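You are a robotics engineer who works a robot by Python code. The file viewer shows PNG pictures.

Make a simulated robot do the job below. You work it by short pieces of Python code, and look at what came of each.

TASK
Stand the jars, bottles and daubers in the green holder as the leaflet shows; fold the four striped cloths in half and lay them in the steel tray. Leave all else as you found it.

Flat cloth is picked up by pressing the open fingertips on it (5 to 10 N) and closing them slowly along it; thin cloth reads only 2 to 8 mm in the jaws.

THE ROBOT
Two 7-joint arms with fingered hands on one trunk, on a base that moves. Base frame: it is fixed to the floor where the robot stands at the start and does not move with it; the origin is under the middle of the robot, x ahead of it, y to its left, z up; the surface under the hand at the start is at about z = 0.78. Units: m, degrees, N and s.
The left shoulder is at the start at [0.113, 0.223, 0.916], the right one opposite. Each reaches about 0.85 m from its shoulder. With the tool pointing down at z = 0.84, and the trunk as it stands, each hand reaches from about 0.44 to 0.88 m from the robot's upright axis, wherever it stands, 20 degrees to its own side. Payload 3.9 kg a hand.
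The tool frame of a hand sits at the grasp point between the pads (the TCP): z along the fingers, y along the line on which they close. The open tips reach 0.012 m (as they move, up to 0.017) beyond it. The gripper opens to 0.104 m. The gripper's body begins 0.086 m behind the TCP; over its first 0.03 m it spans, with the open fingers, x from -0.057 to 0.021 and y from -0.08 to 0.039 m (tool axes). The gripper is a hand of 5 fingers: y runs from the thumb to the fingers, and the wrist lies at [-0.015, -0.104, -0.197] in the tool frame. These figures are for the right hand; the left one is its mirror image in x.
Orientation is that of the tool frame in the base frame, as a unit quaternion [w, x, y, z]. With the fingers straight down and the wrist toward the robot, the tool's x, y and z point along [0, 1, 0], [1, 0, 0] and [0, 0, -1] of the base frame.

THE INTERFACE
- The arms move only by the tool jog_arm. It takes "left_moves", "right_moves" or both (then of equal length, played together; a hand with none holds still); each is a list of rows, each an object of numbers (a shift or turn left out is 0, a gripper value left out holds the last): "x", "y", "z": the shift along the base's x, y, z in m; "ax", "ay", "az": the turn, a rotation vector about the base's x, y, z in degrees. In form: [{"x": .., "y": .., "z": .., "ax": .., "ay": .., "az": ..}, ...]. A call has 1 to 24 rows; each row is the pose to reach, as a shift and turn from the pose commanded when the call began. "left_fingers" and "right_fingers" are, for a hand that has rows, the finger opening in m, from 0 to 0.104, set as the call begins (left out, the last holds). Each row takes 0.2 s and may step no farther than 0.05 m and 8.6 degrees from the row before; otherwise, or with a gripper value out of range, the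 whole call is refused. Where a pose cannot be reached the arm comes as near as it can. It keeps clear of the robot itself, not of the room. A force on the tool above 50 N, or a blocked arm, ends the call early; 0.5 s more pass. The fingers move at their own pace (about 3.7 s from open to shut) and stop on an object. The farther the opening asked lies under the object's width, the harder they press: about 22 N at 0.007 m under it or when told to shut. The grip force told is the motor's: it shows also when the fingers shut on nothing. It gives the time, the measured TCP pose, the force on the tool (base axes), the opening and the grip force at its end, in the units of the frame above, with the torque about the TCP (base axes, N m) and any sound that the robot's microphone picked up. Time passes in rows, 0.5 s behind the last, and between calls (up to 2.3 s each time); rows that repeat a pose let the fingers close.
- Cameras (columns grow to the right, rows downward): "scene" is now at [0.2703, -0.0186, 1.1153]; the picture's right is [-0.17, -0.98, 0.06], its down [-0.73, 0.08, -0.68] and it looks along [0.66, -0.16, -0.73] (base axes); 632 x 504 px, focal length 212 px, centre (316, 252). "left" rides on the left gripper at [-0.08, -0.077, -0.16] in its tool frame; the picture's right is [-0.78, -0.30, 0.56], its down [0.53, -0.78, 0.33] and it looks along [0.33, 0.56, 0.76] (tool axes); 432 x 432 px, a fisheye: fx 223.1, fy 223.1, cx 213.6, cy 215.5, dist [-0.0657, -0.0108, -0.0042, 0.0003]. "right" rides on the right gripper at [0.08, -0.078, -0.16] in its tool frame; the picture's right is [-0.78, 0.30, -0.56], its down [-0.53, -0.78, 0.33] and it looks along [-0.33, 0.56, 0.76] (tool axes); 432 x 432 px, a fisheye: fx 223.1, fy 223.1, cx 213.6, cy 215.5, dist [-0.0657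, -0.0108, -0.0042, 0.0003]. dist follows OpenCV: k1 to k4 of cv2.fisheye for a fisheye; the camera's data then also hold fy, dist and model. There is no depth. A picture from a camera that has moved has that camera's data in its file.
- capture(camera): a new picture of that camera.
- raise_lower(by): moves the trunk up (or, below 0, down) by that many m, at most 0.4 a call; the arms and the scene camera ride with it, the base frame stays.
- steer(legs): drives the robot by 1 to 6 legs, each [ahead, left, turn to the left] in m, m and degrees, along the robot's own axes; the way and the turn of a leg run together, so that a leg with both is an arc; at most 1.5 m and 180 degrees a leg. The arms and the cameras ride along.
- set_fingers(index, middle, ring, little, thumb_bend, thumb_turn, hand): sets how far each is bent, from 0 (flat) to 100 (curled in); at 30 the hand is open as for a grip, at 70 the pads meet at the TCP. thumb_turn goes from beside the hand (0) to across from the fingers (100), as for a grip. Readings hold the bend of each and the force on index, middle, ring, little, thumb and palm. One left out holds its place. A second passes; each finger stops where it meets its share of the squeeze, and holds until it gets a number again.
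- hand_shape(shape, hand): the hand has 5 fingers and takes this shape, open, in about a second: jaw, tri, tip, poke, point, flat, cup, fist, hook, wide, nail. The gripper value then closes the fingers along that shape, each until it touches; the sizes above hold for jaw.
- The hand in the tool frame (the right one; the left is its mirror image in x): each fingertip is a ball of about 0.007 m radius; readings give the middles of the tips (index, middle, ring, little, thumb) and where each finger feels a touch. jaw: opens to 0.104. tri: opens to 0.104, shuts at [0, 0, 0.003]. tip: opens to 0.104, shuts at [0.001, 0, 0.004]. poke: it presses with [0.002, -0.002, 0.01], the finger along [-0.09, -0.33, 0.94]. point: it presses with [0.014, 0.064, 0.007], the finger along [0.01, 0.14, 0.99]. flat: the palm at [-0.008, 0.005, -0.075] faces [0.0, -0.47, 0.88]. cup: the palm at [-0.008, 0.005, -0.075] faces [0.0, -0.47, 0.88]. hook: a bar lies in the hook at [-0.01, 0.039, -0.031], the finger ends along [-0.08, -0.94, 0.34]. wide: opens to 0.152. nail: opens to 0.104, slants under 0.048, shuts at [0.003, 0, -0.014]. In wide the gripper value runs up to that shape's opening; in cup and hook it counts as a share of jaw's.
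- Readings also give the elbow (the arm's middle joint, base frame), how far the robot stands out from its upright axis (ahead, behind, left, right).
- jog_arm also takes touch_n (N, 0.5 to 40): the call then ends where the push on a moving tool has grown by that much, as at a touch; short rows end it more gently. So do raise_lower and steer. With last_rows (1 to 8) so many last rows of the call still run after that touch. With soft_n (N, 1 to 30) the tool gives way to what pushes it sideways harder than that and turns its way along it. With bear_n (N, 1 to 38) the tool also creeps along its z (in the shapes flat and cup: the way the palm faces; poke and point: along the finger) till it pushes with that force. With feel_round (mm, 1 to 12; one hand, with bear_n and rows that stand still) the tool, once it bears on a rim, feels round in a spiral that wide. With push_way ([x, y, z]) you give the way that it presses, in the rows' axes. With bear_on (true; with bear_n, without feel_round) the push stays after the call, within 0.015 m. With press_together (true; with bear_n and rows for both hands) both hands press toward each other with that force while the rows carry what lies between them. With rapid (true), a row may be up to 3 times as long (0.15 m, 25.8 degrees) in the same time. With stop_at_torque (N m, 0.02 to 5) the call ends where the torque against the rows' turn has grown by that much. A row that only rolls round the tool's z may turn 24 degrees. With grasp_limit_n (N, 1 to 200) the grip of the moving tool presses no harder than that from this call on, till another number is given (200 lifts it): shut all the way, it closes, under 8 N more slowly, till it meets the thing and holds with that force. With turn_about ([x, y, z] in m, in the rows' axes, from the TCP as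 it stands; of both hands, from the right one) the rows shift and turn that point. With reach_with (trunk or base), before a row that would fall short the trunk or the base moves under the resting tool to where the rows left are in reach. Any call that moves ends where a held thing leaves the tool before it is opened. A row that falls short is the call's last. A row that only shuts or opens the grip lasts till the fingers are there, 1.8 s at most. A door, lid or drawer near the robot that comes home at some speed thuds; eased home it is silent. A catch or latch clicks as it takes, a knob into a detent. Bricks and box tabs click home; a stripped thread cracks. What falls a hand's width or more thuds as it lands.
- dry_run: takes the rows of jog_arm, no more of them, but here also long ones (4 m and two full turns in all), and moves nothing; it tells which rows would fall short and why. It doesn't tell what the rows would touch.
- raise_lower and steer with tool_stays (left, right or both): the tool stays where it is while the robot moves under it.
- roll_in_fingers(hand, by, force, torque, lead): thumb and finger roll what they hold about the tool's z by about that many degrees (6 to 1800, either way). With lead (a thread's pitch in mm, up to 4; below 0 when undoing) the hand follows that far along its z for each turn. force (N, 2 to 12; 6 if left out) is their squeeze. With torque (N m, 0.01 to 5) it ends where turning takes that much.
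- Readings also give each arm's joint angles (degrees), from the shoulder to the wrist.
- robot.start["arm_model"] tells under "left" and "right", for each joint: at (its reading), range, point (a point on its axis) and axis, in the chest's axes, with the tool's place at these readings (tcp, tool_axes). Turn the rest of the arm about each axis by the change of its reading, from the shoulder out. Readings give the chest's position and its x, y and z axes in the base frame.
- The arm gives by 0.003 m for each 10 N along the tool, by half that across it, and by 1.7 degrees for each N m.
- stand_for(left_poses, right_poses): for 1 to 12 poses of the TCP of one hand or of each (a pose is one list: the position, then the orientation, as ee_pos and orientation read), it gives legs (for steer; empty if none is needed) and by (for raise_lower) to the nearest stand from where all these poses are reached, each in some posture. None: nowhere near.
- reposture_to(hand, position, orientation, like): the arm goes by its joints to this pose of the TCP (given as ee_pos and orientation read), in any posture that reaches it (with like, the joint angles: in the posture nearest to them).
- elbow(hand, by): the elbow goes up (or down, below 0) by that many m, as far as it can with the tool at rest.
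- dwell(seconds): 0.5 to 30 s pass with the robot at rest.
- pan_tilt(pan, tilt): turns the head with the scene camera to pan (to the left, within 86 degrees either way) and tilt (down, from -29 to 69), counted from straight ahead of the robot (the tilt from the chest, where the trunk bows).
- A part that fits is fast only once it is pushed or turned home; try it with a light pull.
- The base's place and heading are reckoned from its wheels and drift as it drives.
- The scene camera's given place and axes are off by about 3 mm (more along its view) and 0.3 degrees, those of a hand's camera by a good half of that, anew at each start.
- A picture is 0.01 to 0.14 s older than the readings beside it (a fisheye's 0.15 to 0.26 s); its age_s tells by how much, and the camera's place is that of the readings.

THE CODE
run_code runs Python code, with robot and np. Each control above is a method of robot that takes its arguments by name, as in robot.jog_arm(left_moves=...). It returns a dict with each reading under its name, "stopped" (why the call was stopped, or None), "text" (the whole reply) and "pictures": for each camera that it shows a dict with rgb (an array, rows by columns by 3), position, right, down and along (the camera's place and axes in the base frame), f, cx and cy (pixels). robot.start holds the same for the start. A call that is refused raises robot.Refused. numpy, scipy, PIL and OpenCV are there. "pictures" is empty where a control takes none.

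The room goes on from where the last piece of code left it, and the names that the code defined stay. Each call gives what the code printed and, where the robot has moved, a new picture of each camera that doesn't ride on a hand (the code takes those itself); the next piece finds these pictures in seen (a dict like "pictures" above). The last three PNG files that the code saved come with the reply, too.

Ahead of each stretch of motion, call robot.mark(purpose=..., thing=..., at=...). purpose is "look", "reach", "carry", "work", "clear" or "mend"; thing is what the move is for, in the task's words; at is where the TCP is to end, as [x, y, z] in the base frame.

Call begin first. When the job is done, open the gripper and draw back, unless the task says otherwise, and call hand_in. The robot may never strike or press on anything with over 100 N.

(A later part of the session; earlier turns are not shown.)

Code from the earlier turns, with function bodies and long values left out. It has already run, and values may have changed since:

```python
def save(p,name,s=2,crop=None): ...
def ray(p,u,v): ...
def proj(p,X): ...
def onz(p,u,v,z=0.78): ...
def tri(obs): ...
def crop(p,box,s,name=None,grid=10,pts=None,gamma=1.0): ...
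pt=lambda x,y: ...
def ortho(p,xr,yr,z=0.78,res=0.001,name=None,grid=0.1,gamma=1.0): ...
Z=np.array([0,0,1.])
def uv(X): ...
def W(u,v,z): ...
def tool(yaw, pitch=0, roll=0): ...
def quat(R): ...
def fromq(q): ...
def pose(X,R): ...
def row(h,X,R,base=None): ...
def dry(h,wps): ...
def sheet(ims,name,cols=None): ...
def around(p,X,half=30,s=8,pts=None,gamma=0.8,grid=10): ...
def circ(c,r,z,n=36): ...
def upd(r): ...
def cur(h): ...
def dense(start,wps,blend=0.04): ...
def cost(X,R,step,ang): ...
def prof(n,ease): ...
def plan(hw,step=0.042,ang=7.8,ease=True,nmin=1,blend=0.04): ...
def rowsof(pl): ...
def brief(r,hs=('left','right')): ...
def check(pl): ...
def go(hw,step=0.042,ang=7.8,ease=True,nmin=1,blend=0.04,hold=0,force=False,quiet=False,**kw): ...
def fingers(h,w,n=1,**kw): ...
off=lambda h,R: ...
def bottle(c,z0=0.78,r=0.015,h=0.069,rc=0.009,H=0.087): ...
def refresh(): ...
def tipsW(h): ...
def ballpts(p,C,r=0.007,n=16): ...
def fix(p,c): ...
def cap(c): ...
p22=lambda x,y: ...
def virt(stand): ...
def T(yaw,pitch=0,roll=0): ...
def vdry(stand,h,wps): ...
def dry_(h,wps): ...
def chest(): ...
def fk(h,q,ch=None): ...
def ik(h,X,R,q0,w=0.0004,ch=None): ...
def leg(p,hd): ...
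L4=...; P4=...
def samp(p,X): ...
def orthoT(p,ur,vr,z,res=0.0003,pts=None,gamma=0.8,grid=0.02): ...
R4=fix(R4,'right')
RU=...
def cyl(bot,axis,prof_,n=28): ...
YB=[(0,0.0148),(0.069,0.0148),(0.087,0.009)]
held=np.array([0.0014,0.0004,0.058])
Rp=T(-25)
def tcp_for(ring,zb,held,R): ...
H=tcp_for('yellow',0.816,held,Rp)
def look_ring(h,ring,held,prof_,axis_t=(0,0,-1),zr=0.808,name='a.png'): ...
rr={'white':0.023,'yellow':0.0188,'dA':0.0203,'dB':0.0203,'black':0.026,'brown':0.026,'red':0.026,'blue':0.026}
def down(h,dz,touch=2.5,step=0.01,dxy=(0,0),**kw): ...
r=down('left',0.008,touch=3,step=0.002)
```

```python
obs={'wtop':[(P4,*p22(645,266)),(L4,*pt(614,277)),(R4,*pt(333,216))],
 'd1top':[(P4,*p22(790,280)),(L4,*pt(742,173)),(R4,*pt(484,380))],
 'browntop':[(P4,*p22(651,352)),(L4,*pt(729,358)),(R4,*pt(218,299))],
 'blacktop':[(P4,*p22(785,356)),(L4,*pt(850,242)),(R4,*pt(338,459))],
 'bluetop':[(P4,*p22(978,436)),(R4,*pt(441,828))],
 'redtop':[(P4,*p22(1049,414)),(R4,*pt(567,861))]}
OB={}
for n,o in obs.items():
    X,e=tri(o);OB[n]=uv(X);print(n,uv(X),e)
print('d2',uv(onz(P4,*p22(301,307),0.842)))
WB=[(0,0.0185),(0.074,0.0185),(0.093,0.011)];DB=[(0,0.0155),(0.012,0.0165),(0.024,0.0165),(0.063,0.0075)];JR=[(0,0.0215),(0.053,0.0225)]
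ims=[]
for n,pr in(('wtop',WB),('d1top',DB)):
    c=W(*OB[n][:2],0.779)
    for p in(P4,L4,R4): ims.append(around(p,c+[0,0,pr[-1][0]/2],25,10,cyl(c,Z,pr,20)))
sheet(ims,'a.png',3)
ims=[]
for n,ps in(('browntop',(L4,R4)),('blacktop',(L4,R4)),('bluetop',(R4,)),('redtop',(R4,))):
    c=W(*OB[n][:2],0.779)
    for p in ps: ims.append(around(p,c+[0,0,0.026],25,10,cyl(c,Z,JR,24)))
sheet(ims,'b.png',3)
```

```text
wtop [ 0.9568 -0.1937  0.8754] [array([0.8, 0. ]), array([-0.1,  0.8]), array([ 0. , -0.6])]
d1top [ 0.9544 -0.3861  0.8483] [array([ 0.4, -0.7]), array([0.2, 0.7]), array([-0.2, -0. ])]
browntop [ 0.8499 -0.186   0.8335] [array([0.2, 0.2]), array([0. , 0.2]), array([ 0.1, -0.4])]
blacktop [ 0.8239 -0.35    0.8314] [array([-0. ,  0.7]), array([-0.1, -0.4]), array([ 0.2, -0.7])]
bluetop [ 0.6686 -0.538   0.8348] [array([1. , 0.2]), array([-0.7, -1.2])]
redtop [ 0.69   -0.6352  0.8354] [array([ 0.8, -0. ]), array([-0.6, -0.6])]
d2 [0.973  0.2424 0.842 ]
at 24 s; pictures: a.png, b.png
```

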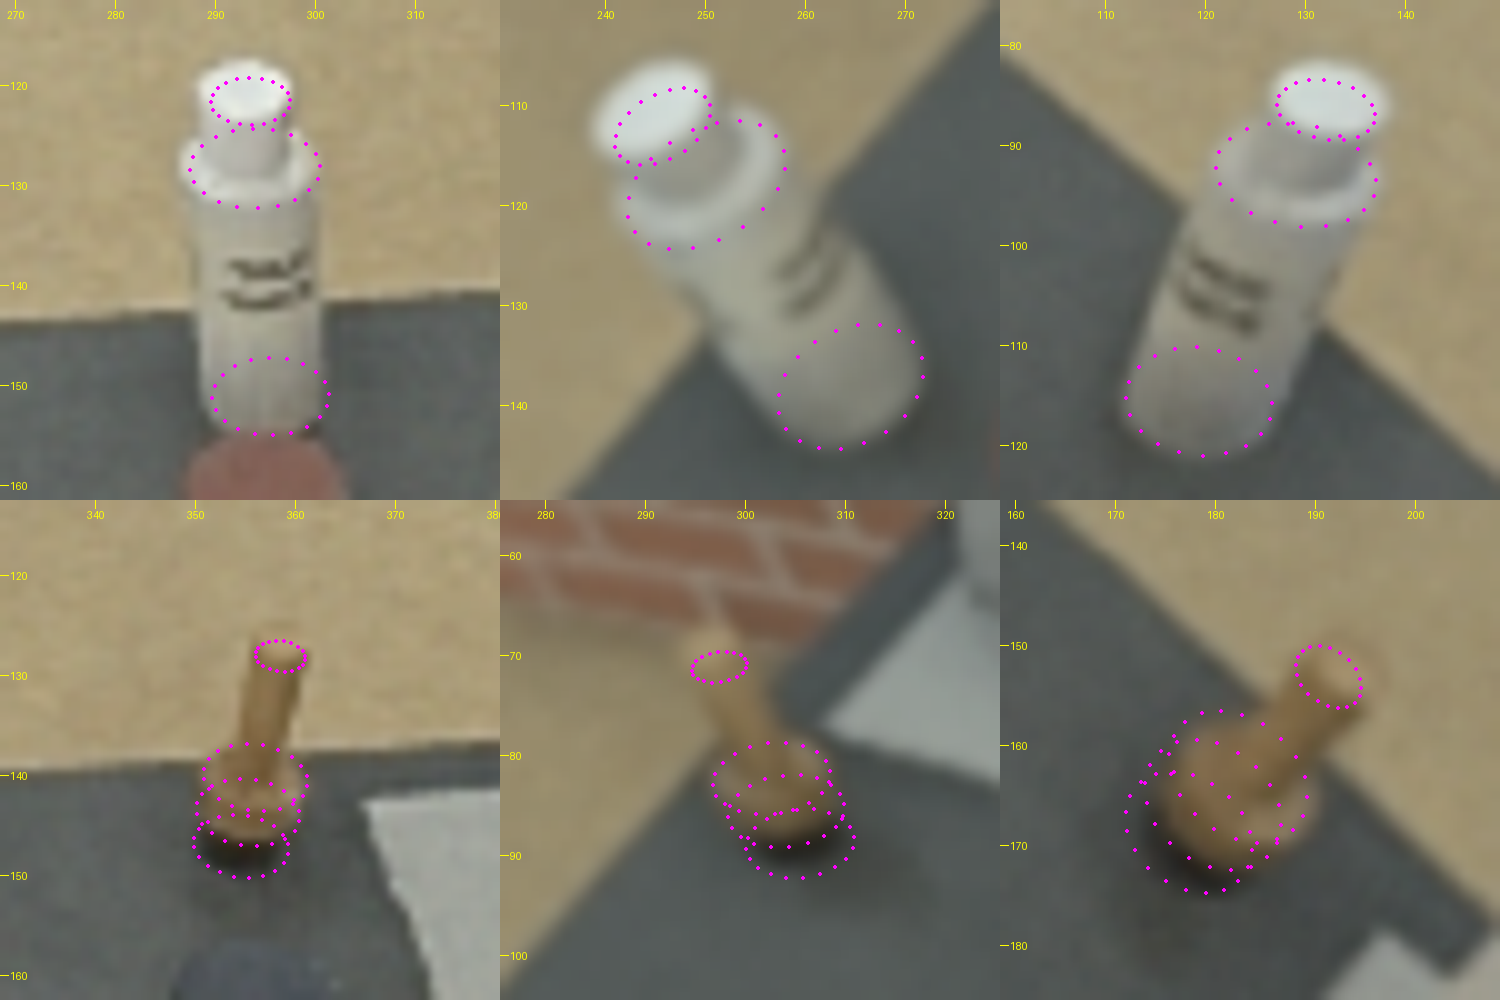

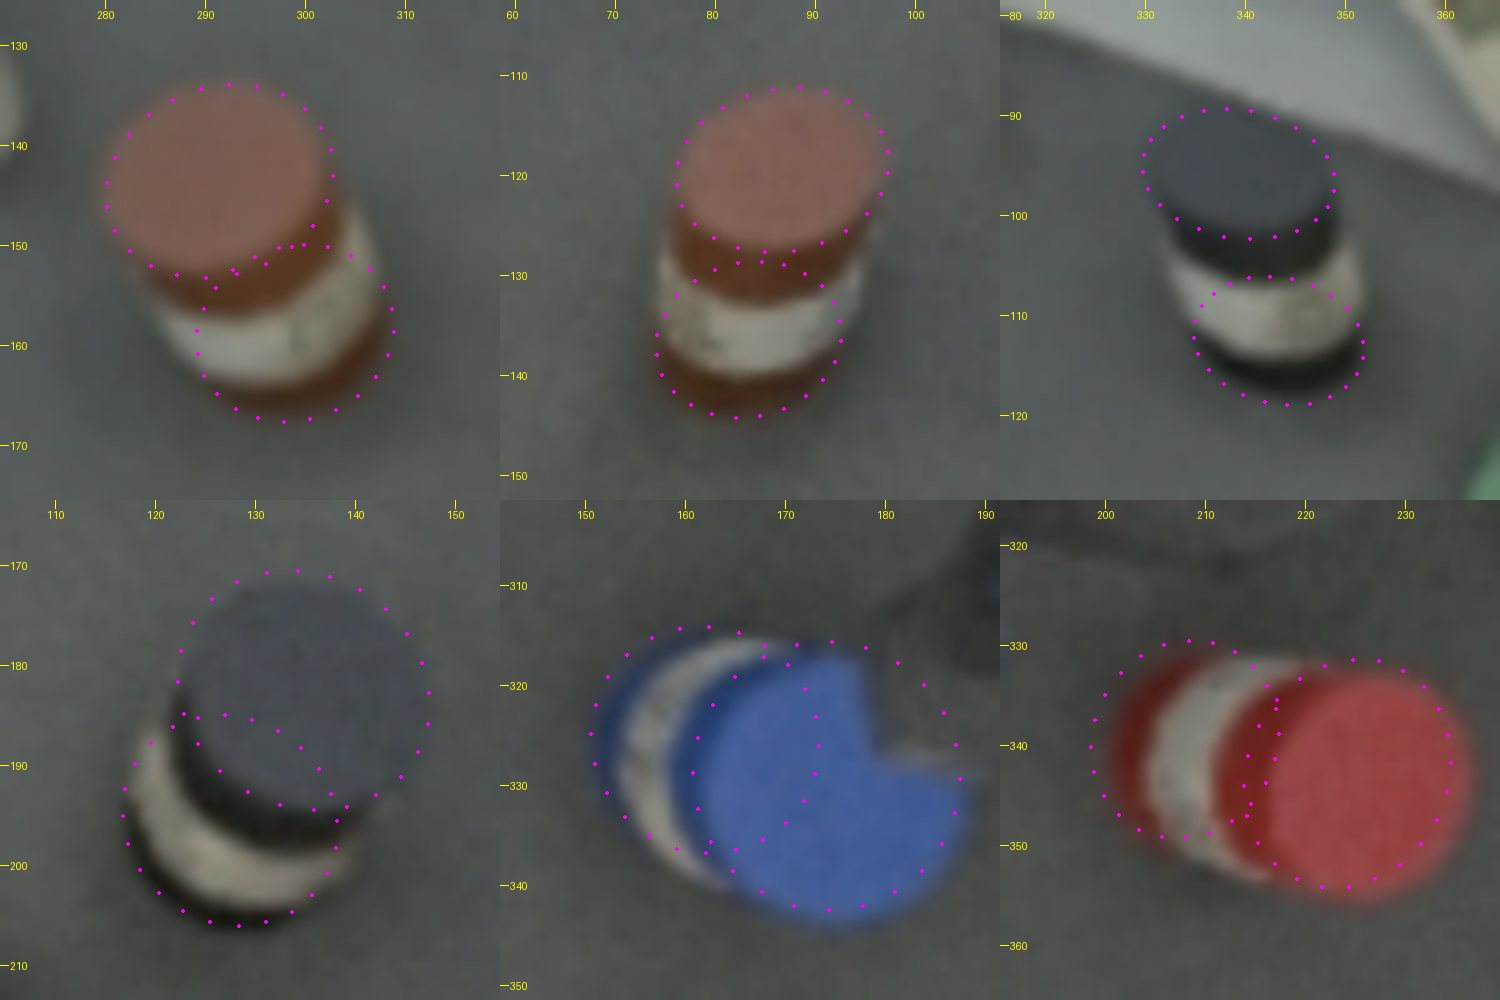

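```python
def sched(spec):
    # spec: hand -> dict(wps, delay, hold, step, ang, blend)
    out={}
    for h,s in spec.items():
        p=plan({h:s['wps']},s.get('step',0.042),s.get('ang',7.8),True,s.get('nmin',1),s.get('blend',0.04))[h] if s.get('wps') else []
        out[h]=[cur(h)]*s.get('delay',0)+p
        out[h]+= [out[h][-1] if out[h] else cur(h)]*s.get('hold',0)
    n=max(len(v) for v in out.values())
    for h in out: out[h]+=[out[h][-1] if out[h] else cur(h)]*(n-len(out[h]))
    return out
def run(pl,force=False,**kw):
    ok,t=check(pl);n=len(next(iter(pl.values())))
    if not ok:
        print('DRY:',t)
        if not force: raise RuntimeError('not in reach')
    nc=(n+23)//24;m=-(-n//nc)
    for i in range(0,n,m):
        r=upd(robot.jog_arm(**rowsof({h:pl[h][i:i+m] for h in pl}),**kw))
        if r['stopped']: break
    brief(r,list(pl));return r
X,R=cur('left');Rd2=T(14);Rw=T(15)
Gw=W(0.957,-0.193,0.843)-off('right',Rw)*0.5
Hd2=W(0.973,0.242,0.875)
pl=sched({'left':dict(wps=[(X+[0,0,0.075],R),(W(0.93,0.2,0.93),Rd2),(Hd2,Rd2)],delay=3,blend=0.03),
          'right':dict(wps=[(W(0.80,-0.33,0.97),Rw),(Gw+[0,0,0.10],Rw),(Gw,Rw)],delay=8)})
print(len(pl['left']),check(pl))
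print(dry_('left',[(W(0.93,0.2,0.93),Rd2),(Hd2,Rd2),(Hd2-[0,0,0.04],Rd2),(Hd2+[0,0,0.05],Rd2)])['text'])
```

```text
21 (True, 'every row is in reach')
every row is in reach
left fingertips at the last pose, as now bent (base frame): [[1.019, -0.012, 0.921], [1.018, 0.005, 0.922], [1.014, 0.021, 0.925], [1.017, 0.037, 0.937], [0.983, -0.005, 0.922]]
at 24 s; pictures: scene
```

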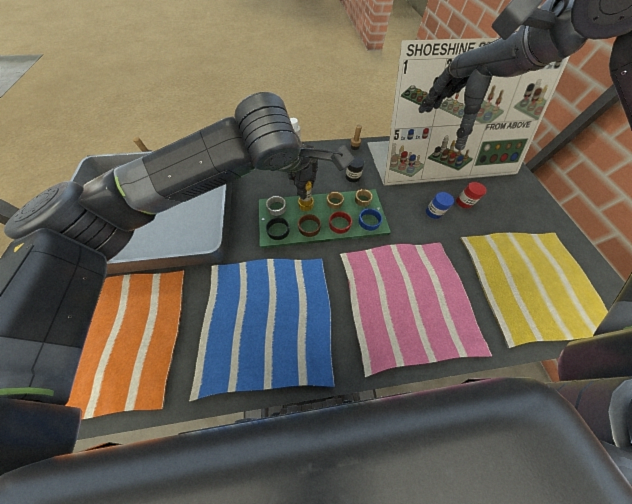

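```python
def release(h,thing,w,up=0.06,delay=3):
    X,R=cur(h);robot.mark(purpose="clear",thing=thing,at=(X+[0,0,up]).tolist())
    return run(sched({h:dict(wps=[(X+[0,0,up],R)],delay=delay,step=0.035)}),**{h+'_fingers':w})
r=release('left','yellow bottle',0.044,0.065)
robot.mark(purpose="reach",thing="white bottle",at=Gw.tolist())
pl=sched({'left':dict(wps=[(W(0.94,0.21,0.925),Rd2),(Hd2,Rd2)],blend=0.04),
          'right':dict(wps=[(W(0.80,-0.33,0.97),Rw),(Gw+[0,0,0.10],Rw),(Gw,Rw)],delay=2)})
r=run(pl,left_fingers=0.034,right_fingers=0.064)
L7=cap('left');R7=cap('right');P7=cap('scene')
cw=W(0.957,-0.193,0.779);WB=[(0,0.019),(0.075,0.019),(0.096,0.012)];DB=[(0,0.015),(0.012,0.0165),(0.025,0.0165),(0.067,0.008)]
cd=W(0.973,0.242,0.779)
sheet([around(R7,cw+[0,0,0.05],55,7,np.vstack([cyl(cw,Z,WB),ballpts(R7,tipsW('right'))]),0.7),around(L7,cd+[0,0,0.06],55,7,np.vstack([cyl(cd,Z,DB),ballpts(L7,tipsW('left'))]),0.7)],'a.png')
```

```text
t 26.2 stopped: None
  left pos [0.6527, -0.3732, 0.9173] F [0.1, 0.0, -0.1] open 0.043 grip 0.0 ff [0.0, 0.0, 0.1, 0.1, 0.0, 0.0] elbow [0.606, -0.013, 1.003] q [92.6, 14.6, -66.7, 101.4, 54.8, -91.4, 53.5]
   left joints allow a turn about the tool's z of : [130.0, -120.0]
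t 30.4 stopped: None
  left pos [1.0025, -0.0051, 0.8749] F [-0.1, 0.0, 0.0] open 0.0333 grip 0.0 ff [0.1, 0.0, 0.1, 0.1, 0.1, 0.0] elbow [0.601, 0.0731, 1.022] q [95.1, 29.5, -58.4, 34.3, 52.9, -65.6, 16.2]
  right pos [0.8799, -0.4219, 0.8433] F [-0.2, 0.2, 0.0] open 0.0635 grip 0.0 ff [0.0, 0.0, 0.1, 0.1, 0.1, 0.0] elbow [0.48, -0.51, 1.004] q [92.9, 3.5, -65.3, 39.5, 54.8, -63.6, 18.7]
   left joints allow a turn about the tool's z of : [20.0, -30.0]
   right joints allow a turn about the tool's z of : [40.0, -20.0]
at 30 s; pictures: scene, a.png
```

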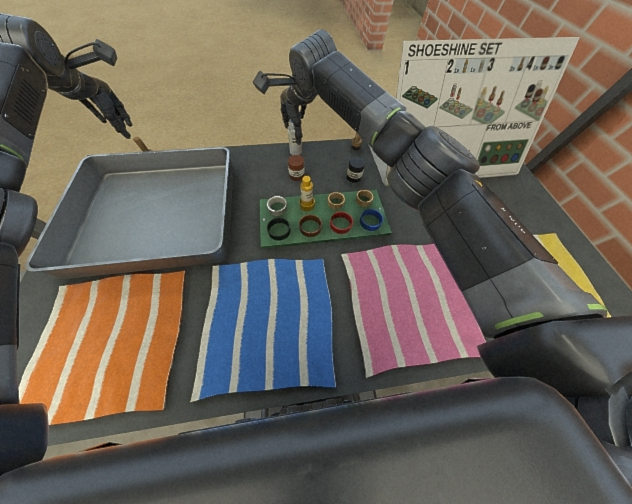

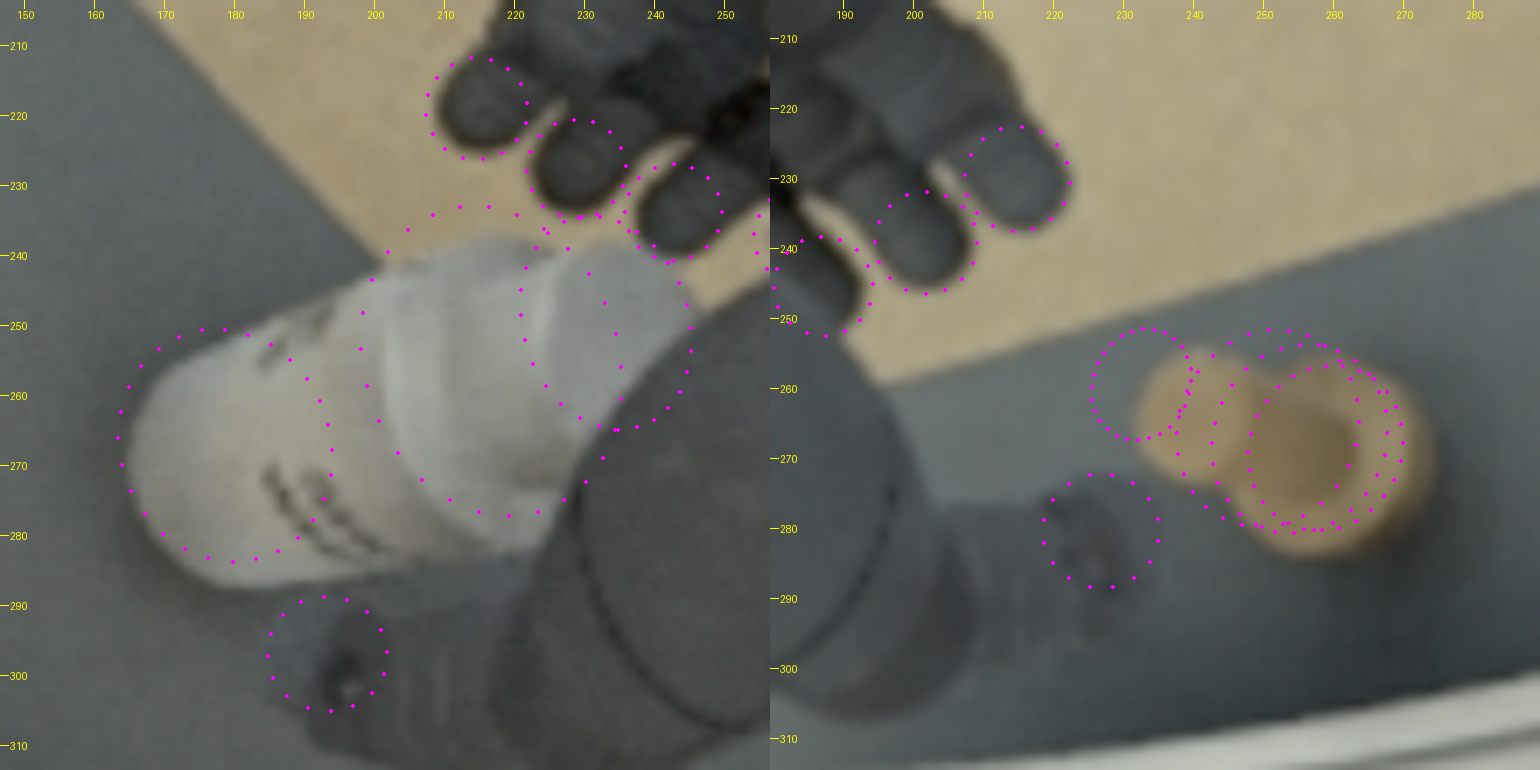

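```python
print('white',uv(onz(R7,180.3,270.8,0.779)),uv(onz(R7,219.5,259.8,0.854)))
print('d2',[uv(onz(L7,240.7,264,z)) for z in(0.84,0.846)],uv(onz(L7,257.5,269.5,0.804)))
print('rim',uv(onz(L7,270,305,0.84)),uv(onz(L7,250,308.5,0.84)))
cw=onz(R7,180.3,270.8,0.779);cd=onz(L7,240.7,264,0.846)*[1,1,0]+[0,0,0.779]
DB=[(0,0.015),(0.012,0.017),(0.025,0.017),(0.025,0.009),(0.067,0.009)]
sheet([around(R7,cw+[0,0,0.05],55,7,np.vstack([cyl(cw,Z,WB)]),0.7),around(L7,cd+[0,0,0.04],32,12,np.vstack([cyl(cd,Z,DB)]),0.7),around(P7,cd+[0,0,0.06],24,16,np.vstack([cyl(cd,Z,DB),ballpts(P7,tipsW('left'))]),0.7),crop(P7,(395,35,585,190),4,grid=0)],'a.png',2)
```

```text
white [ 0.9546 -0.1967  0.779 ] [ 0.9547 -0.1968  0.854 ]
d2 [array([0.9679, 0.2367, 0.84  ]), array([0.9662, 0.2339, 0.846 ])] [0.9663 0.2341 0.804 ]
rim [0.9217 0.2131 0.84  ] [0.9221 0.2333 0.84  ]
at 30 s; pictures: a.png
```

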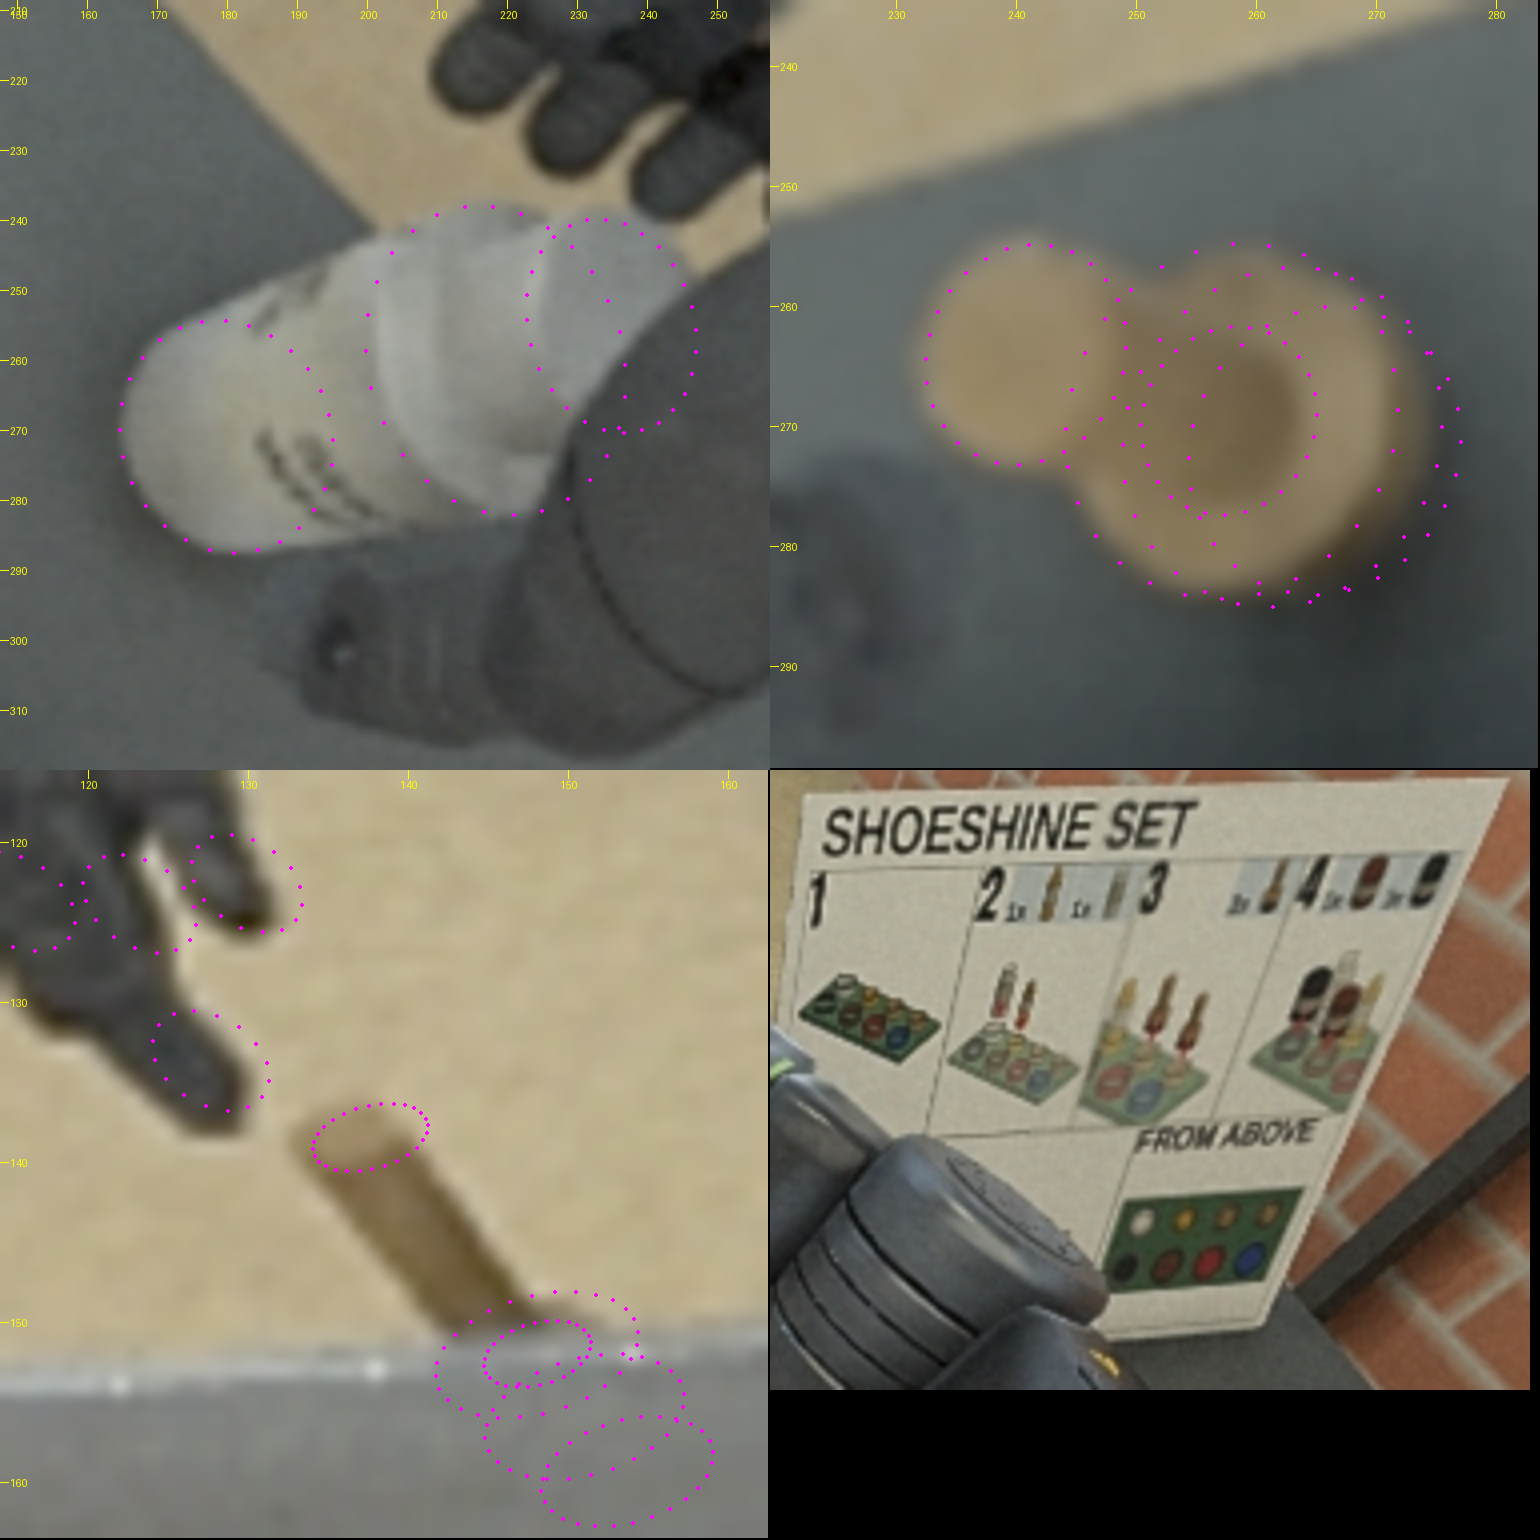

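```python
Gw=W(0.9546,-0.1967,0.843)-off('right',Rw)*0.6
Gd=W(0.9665,0.234,0.837)-off('left',Rd2)*0.8
robot.mark(purpose="reach",thing="white bottle",at=Gw.tolist())
pl=sched({'left':dict(wps=[(Gd+[0,0,0.022],Rd2),(Gd,Rd2)],step=0.012,blend=0.008),'right':dict(wps=[(Gw,Rw)],hold=7)})
r=run(pl,left_fingers=0.03,right_fingers=0.018,grasp_limit_n=12)
L8=cap('left');R8=cap('right')
sheet([around(R8,cw+[0,0,0.05],55,7,np.vstack([cyl(cw,Z,WB),ballpts(R8,tipsW('right'))]),0.7),around(L8,cd+[0,0,0.05],55,7,np.vstack([cyl(cd,Z,DB),ballpts(L8,tipsW('left'))]),0.7)],'a.png')
```

```text
t 32.0 stopped: None
  left pos [0.9938, -0.0142, 0.8366] F [0.1, 0.0, 0.2] open 0.0293 grip 0.1 ff [0.0, 0.0, 0.0, 0.0, 0.0, 0.1] elbow [0.597, 0.084, 1.002] q [91.2, 31.6, -61.8, 39.8, 54.0, -63.5, 21.2]
  right pos [0.8759, -0.425, 0.8432] F [-0.1, 0.1, 0.2] open 0.0312 grip 11.8 ff [6.7, 3.2, 0.0, 0.1, 10.1, 0.0] elbow [0.477, -0.521, 1.005] q [93.1, 5.4, -67.6, 42.2, 56.8, -63.3, 20.2]
   left_mean force : [0.08, 0.02, 0.05]
   right_mean force : [-0.12, 0.12, 0.01]
   right_touch : [[0.0053, 0.0192, 0.0038], [-0.0083, 0.017, 0.0045], None, None, [-0.0001, -0.0179, 0.0034]]
   left joints allow a turn about the tool's z of : [20.0, -40.0]
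   right joints allow a turn about the tool's z of : [40.0, -30.0]
at 32 s; pictures: scene, a.png
```

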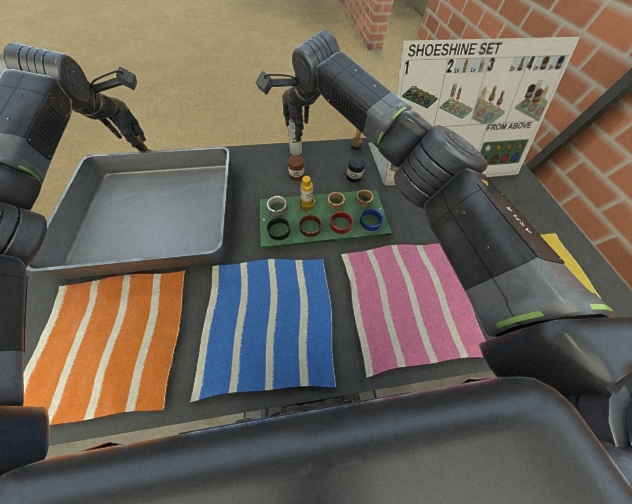

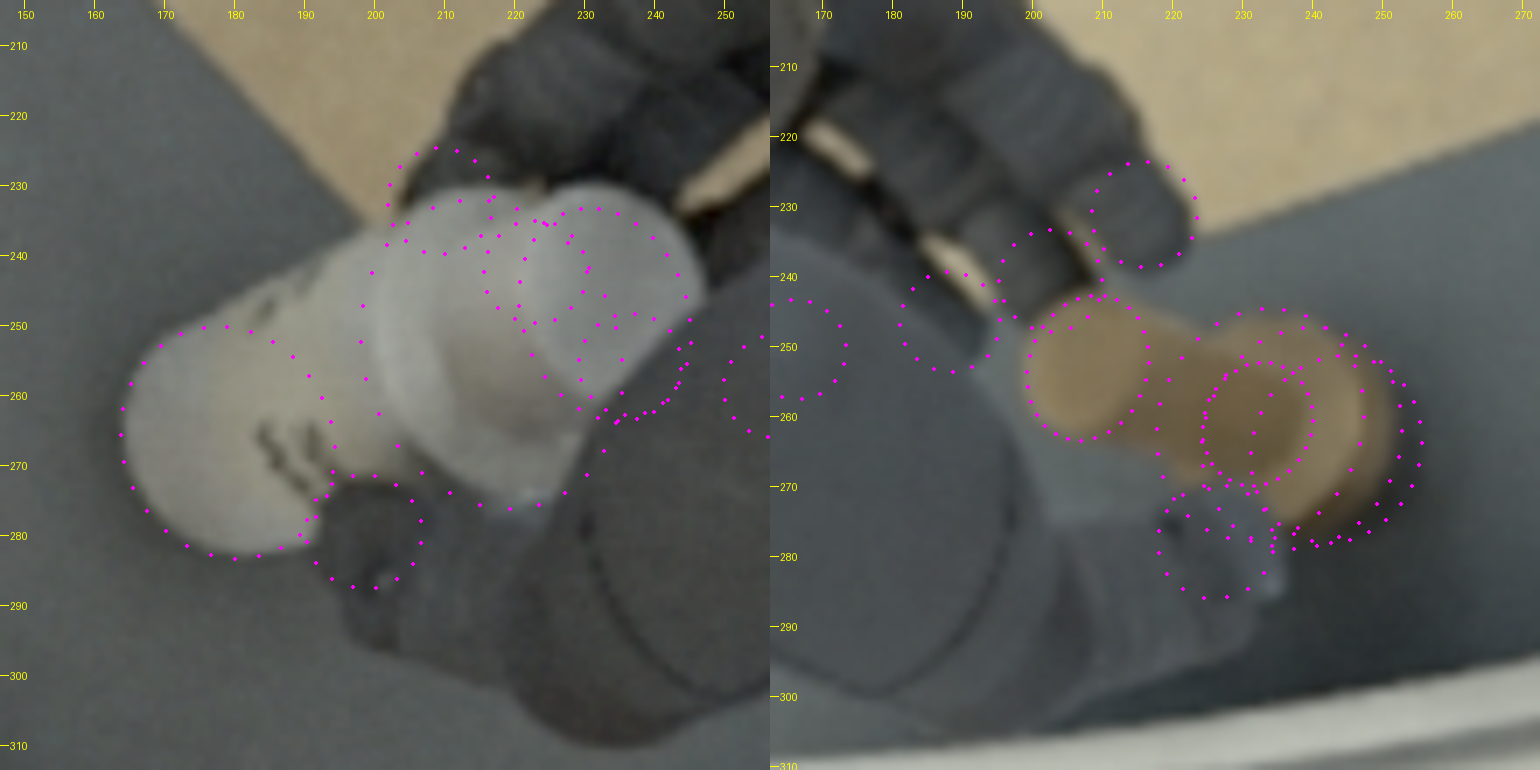

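```python
XL,RL=cur('left');XR,RR_=cur('right')
heldW=RR_.inv().apply(cw-XR);print(heldW);heldD=RL.inv().apply(cd-XL);print(heldD)
Rp=T(25);H=tcp_for('white',0.818,heldW,Rp)
robot.mark(purpose="carry",thing="white bottle",at=tcp_for('white',0.792,heldW,Rp).tolist())
pl=sched({'left':dict(wps=[(XL+[0,0,0.10],RL),(W(0.78,0.13,0.95),T(-10))],delay=5,blend=0.025,step=0.035),
          'right':dict(wps=[(XR+[0,0,0.095],RR_),(H+[0,0,0.045],Rp),(H,Rp)],blend=0.035,step=0.036)})
r=run(pl,left_fingers=0.003,grasp_limit_n=10)
R9,P9=look_ring('right','white',heldW,WB)
L9=cap('left');X,R=cur('left');m=cyl(X+R.apply(heldD),-R.apply([0,0,1.]),DB)
sheet([around(L9,X-[0,0,0.02],45,8,m,0.7),around(P9,X-[0,0,0.02],30,12,m,0.7)],'b.png')
```

```text
[-0.0016  0.0005  0.0642]
[0.0021 0.0005 0.0576]
t 35.7 stopped: None
  left pos [0.7874, -0.0665, 0.9501] F [0.1, 0.0, -0.3] open 0.0097 grip 10.1 ff [6.1, 3.8, 0.0, 0.1, 7.8, 0.1] elbow [0.538, 0.208, 1.011] q [89.3, 55.6, -54.1, 101.6, 68.8, -85.6, 30.3]
  right pos [0.6725, -0.2965, 0.8826] F [0.0, 0.0, -0.8] open 0.03 grip 9.8 ff [6.0, 3.0, 0.0, 0.0, 9.0, 0.0] elbow [0.444, -0.59, 0.986] q [89.8, 18.9, -69.5, 104.7, 53.4, -87.0, 53.0]
   left_touch : [[-0.0032, 0.0075, 0.0038], [0.0082, 0.0076, 0.003], None, None, [0.0008, -0.0068, 0.0041]]
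   right_touch : [[0.0043, 0.0177, 0.0039], [-0.0088, 0.0156, 0.0041], None, None, [0.0009, -0.0182, 0.0031]]
   left joints allow a turn about the tool's z of : [110.0, -150.0]
   right joints allow a turn about the tool's z of : [140.0, -140.0]
bottom [ 0.7261 -0.1224  0.8184] ring (0.7262, -0.1222)
at 36 s; pictures: scene, a.png, b.png
```

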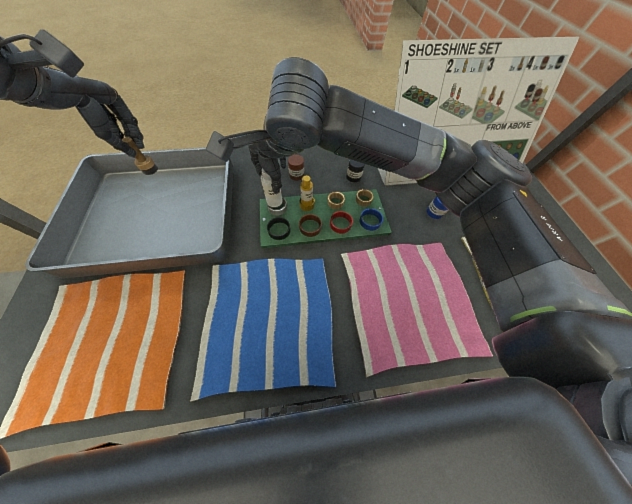

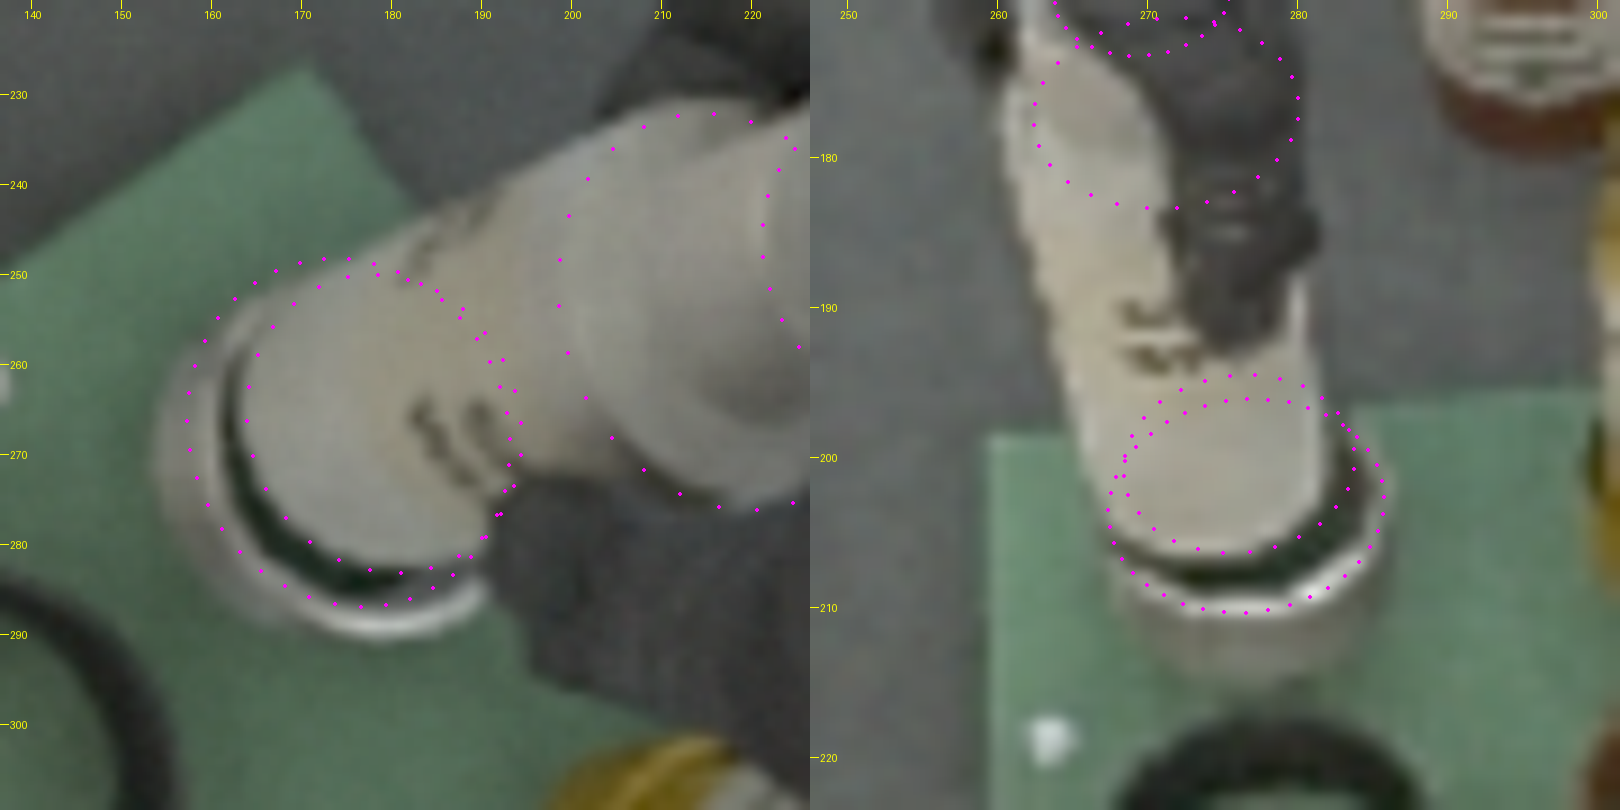

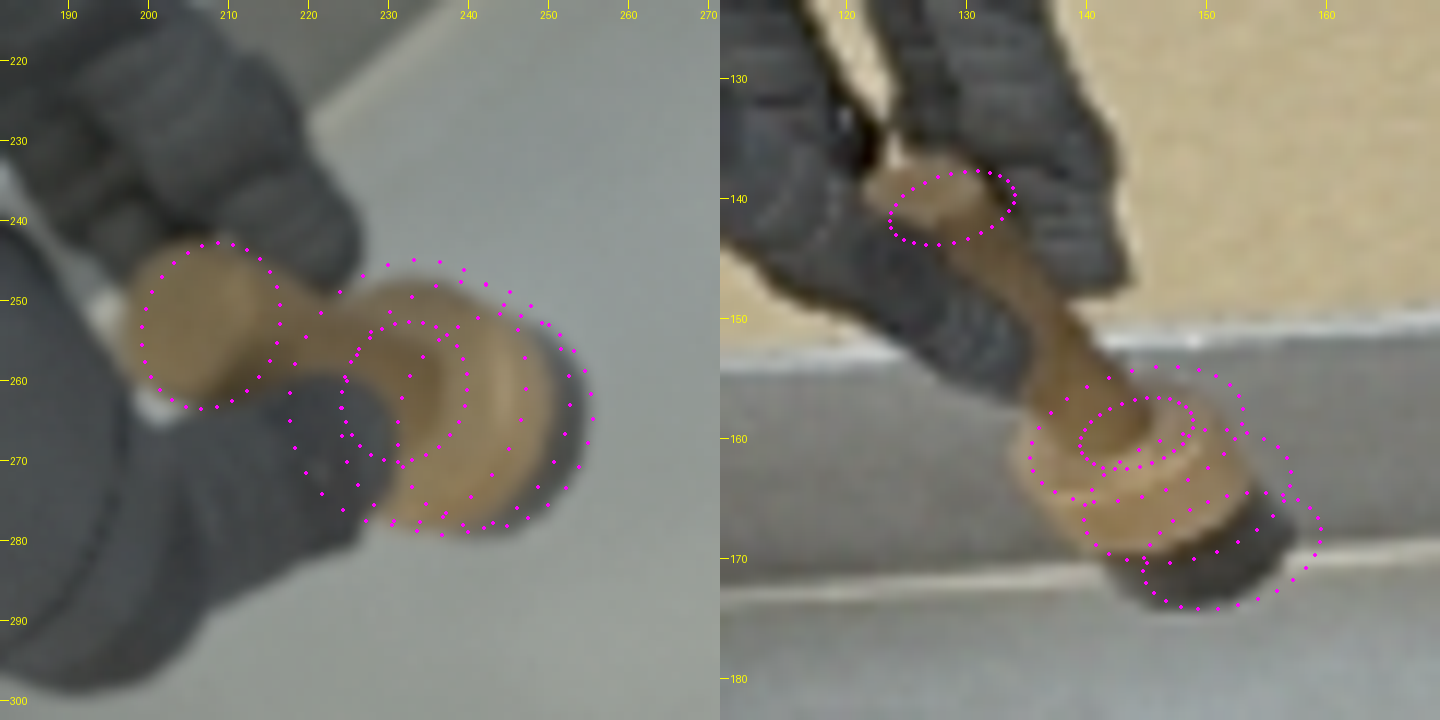

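```python
def shift_px(p,X,du,dv):
    q=proj(p,X);return onz(p,q[0]+du,q[1]+dv,X[2])-X
d=shift_px(R9,W(*RU['white'],0.808),2.2,2.0);print(uv(d))
def insert(h,d,dz,touch=2.5):
    rows=[dict(x=float(d[0]),y=float(d[1]),z=-0.002)];n=int(np.ceil((dz-0.002)/0.005))
    rows+=[dict(x=float(d[0]),y=float(d[1]),z=-0.002-(dz-0.002)*(i+1)/n) for i in range(n)]
    r=upd(robot.jog_arm(**{h+'_moves':rows},touch_n=touch));brief(r,[h]);return r
r=insert('right',d,0.031)
X,R=cur('right');print('bottom',uv(X+R.apply(heldW)))
```

```text
[ 0.0007 -0.0035  0.    ]
t 37.8 stopped: stopped in row 7 (right hand): the force on the tool changed by as much as was asked; the commanded pose now lies on the row's line, as far along as the tool got
  right pos [0.6726, -0.3, 0.8566] F [-0.4, -0.2, -0.2] open 0.03 grip 9.9 ff [6.3, 3.2, 0.1, 0.1, 9.4, 0.1] elbow [0.438, -0.5941, 0.97] q [86.8, 19.9, -70.9, 105.3, 50.6, -84.9, 53.0]
   left_touch : [[-0.0032, 0.0071, 0.0041], [0.0082, 0.0088, 0.0025], None, None, [0.0009, -0.0067, 0.003]]
   right_touch : [[0.0043, 0.0185, 0.0038], [-0.0095, 0.0159, 0.0043], None, None, [0.0004, -0.0182, 0.003]]
   right joints allow a turn about the tool's z of : [150.0, -150.0]
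   stopped in row 7 (right hand) : the force on the tool changed by as much as was asked; the commanded pose now lies on the row's line, as far along as the tool got
bottom [ 0.727  -0.1258  0.7924]
at 38 s; pictures: scene
```

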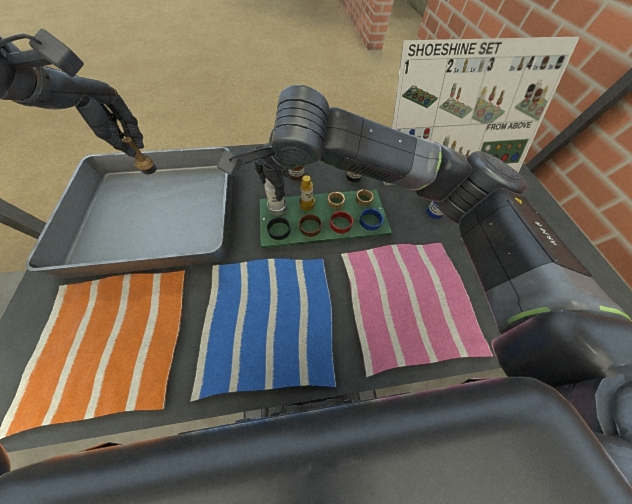

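```python
r=release('right','white bottle',0.052,0.06)
Rd1=T(-20,0,-10)
Hd1=W(0.9535,-0.388,0.875)
pl=sched({'right':dict(wps=[(W(0.82,-0.2,0.935),T(5,0,-4)),(W(0.94,-0.34,0.90),Rd1),(Hd1,Rd1)],blend=0.04)})
print(check(pl),dry_('right',[(W(0.94,-0.34,0.90),Rd1),(Hd1,Rd1),(Hd1-[0,0,0.04],Rd1)])['text'])
print(ik('right',Hd1-[0,0,0.04],Rd1,np.array([93,10,-70,42,55,-63,20.]))[:3],uv(ik('right',Hd1,Rd1,np.array([93,10,-70,42,55,-63,20.]))[3]))
robot.mark(purpose="reach",thing="dauber",at=(Hd1-[0,0,0.04]).tolist())
r=run(pl,right_fingers=0.034)
R10=cap('right');P10=cap('scene')
DB=[(0,0.015),(0.012,0.0165),(0.025,0.0165),(0.025,0.0065),(0.067,0.009)]
cd1=W(0.9535,-0.388,0.779)
sheet([around(R10,cd1+[0,0,0.05],45,9,np.vstack([cyl(cd1,Z,DB),ballpts(R10,tipsW('right'))]),0.7),crop(P10,(250,20,480,250),3.5,grid=0)],'a.png')
```

```text
t 40.3 stopped: None
  right pos [0.6718, -0.2996, 0.916] F [-0.2, 0.6, 0.0] open 0.0503 grip 0.1 ff [0.0, 0.0, 0.1, 0.1, 0.1, 0.0] elbow [0.448, -0.588, 1.002] q [92.4, 18.2, -66.3, 103.8, 56.5, -90.2, 51.5]
   left_touch : [[-0.0028, 0.0066, 0.0041], [0.0085, 0.0082, 0.003], None, None, [0.001, -0.0072, 0.0033]]
   right joints allow a turn about the tool's z of : [130.0, -140.0]
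(True, 'every row is in reach') every row is in reach
right fingertips at the last pose, as now bent (base frame): [[0.86, -0.625, 0.83], [0.85, -0.64, 0.833], [0.841, -0.652, 0.84], [0.836, -0.665, 0.854], [0.801, -0.592, 0.831]]
(array([ 94.,  17., -75.,  45.,  43., -76.,  45.]), 0.0, 0.0) [ 0.5834 -0.4467  1.03  ]
t 42.8 stopped: None
  right pos [0.8289, -0.6126, 0.875] F [-0.5, 0.1, 0.0] open 0.0357 grip 0.1 ff [0.0, 0.0, 0.1, 0.0, 0.0, 0.1] elbow [0.453, -0.581, 1.027] q [97.0, 16.9, -71.7, 45.8, 42.5, -79.6, 43.2]
   left_touch : [[-0.0027, 0.0069, 0.0042], [0.0096, 0.0084, 0.0025], None, None, [0.0025, -0.0075, 0.0034]]
   right joints allow a turn about the tool's z of : [30.0, -50.0]
at 43 s; pictures: scene, a.png
```

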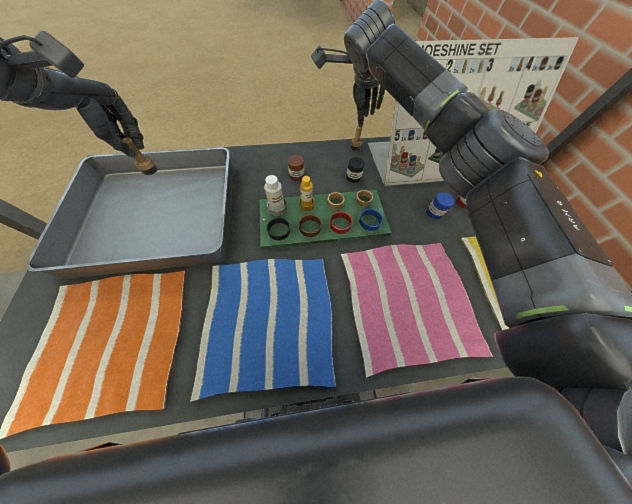

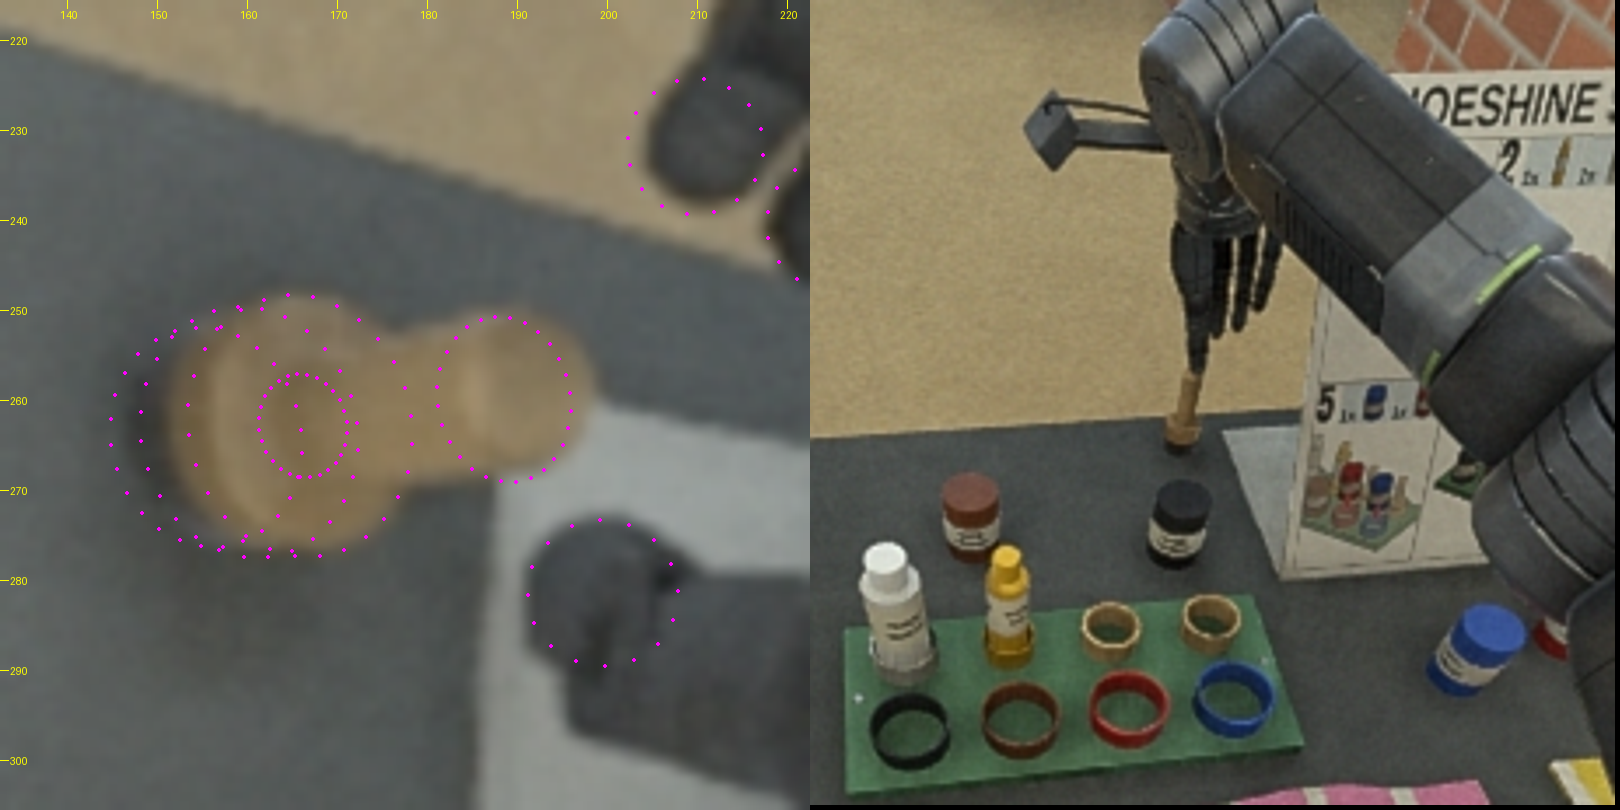

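```python
cd1=cd1+shift_px(R10,cd1+[0,0,0.05],2.3,-0.4);print(uv(cd1))
Gd=cd1+[0,0,0.057]-Rd1.apply([-0.0015,0,0])
robot.mark(purpose="reach",thing="dauber",at=Gd.tolist())
r=run(sched({'right':dict(wps=[(Gd+[0,0,0.022],Rd1),(Gd,Rd1)],step=0.014,blend=0.008)}))
r=fingers('right',0.003,grasp_limit_n=10)
R11=cap('right');P11=cap('scene')
DB=[(0,0.015),(0.012,0.0165),(0.025,0.0165),(0.067,0.0085)]
m=np.vstack([cyl(cd1,Z,DB)])
sheet([around(R11,cd1+[0,0,0.04],45,9,m,0.7),around(P11,cd1+[0,0,0.04],27,15,m,0.7)],'a.png')
```

```text
[ 0.9544 -0.3908  0.779 ]
t 44.1 stopped: None
  right pos [0.8293, -0.6129, 0.8359] F [0.2, 0.4, 0.2] open 0.0357 grip 0.0 ff [0.1, 0.1, 0.0, 0.2, 0.1, 0.0] elbow [0.451, -0.581, 1.006] q [93.3, 17.1, -72.0, 46.0, 40.6, -76.7, 45.1]
   left_touch : [[-0.0029, 0.007, 0.0038], [0.0081, 0.0086, 0.0029], None, None, [0.0005, -0.0068, 0.0032]]
   right joints allow a turn about the tool's z of : [30.0, -50.0]
t 46.2 stopped: None
  right pos [0.8296, -0.6127, 0.8363] F [0.4, 0.4, 0.6] open 0.0103 grip 10.2 ff [7.7, 1.3, 0.0, 0.1, 8.4, 0.1] elbow [0.451, -0.581, 1.006] q [93.4, 17.0, -72.0, 46.0, 40.6, -76.7, 45.1]
   left_mean force : [-0.01, -0.09, -0.21]
   left_touch : [[-0.003, 0.006, 0.0036], [0.0085, 0.0064, 0.0026], None, None, [0.0001, -0.0079, 0.0027]]
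   right_mean force : [0.13, 0.44, 0.29]
   right_touch : [[0.004, 0.0076, 0.005], [-0.0067, 0.0063, 0.0019], None, None, [-0.0006, -0.0091, 0.0016]]
   right joints allow a turn about the tool's z of : [30.0, -50.0]
at 46 s; pictures: scene, a.png
```

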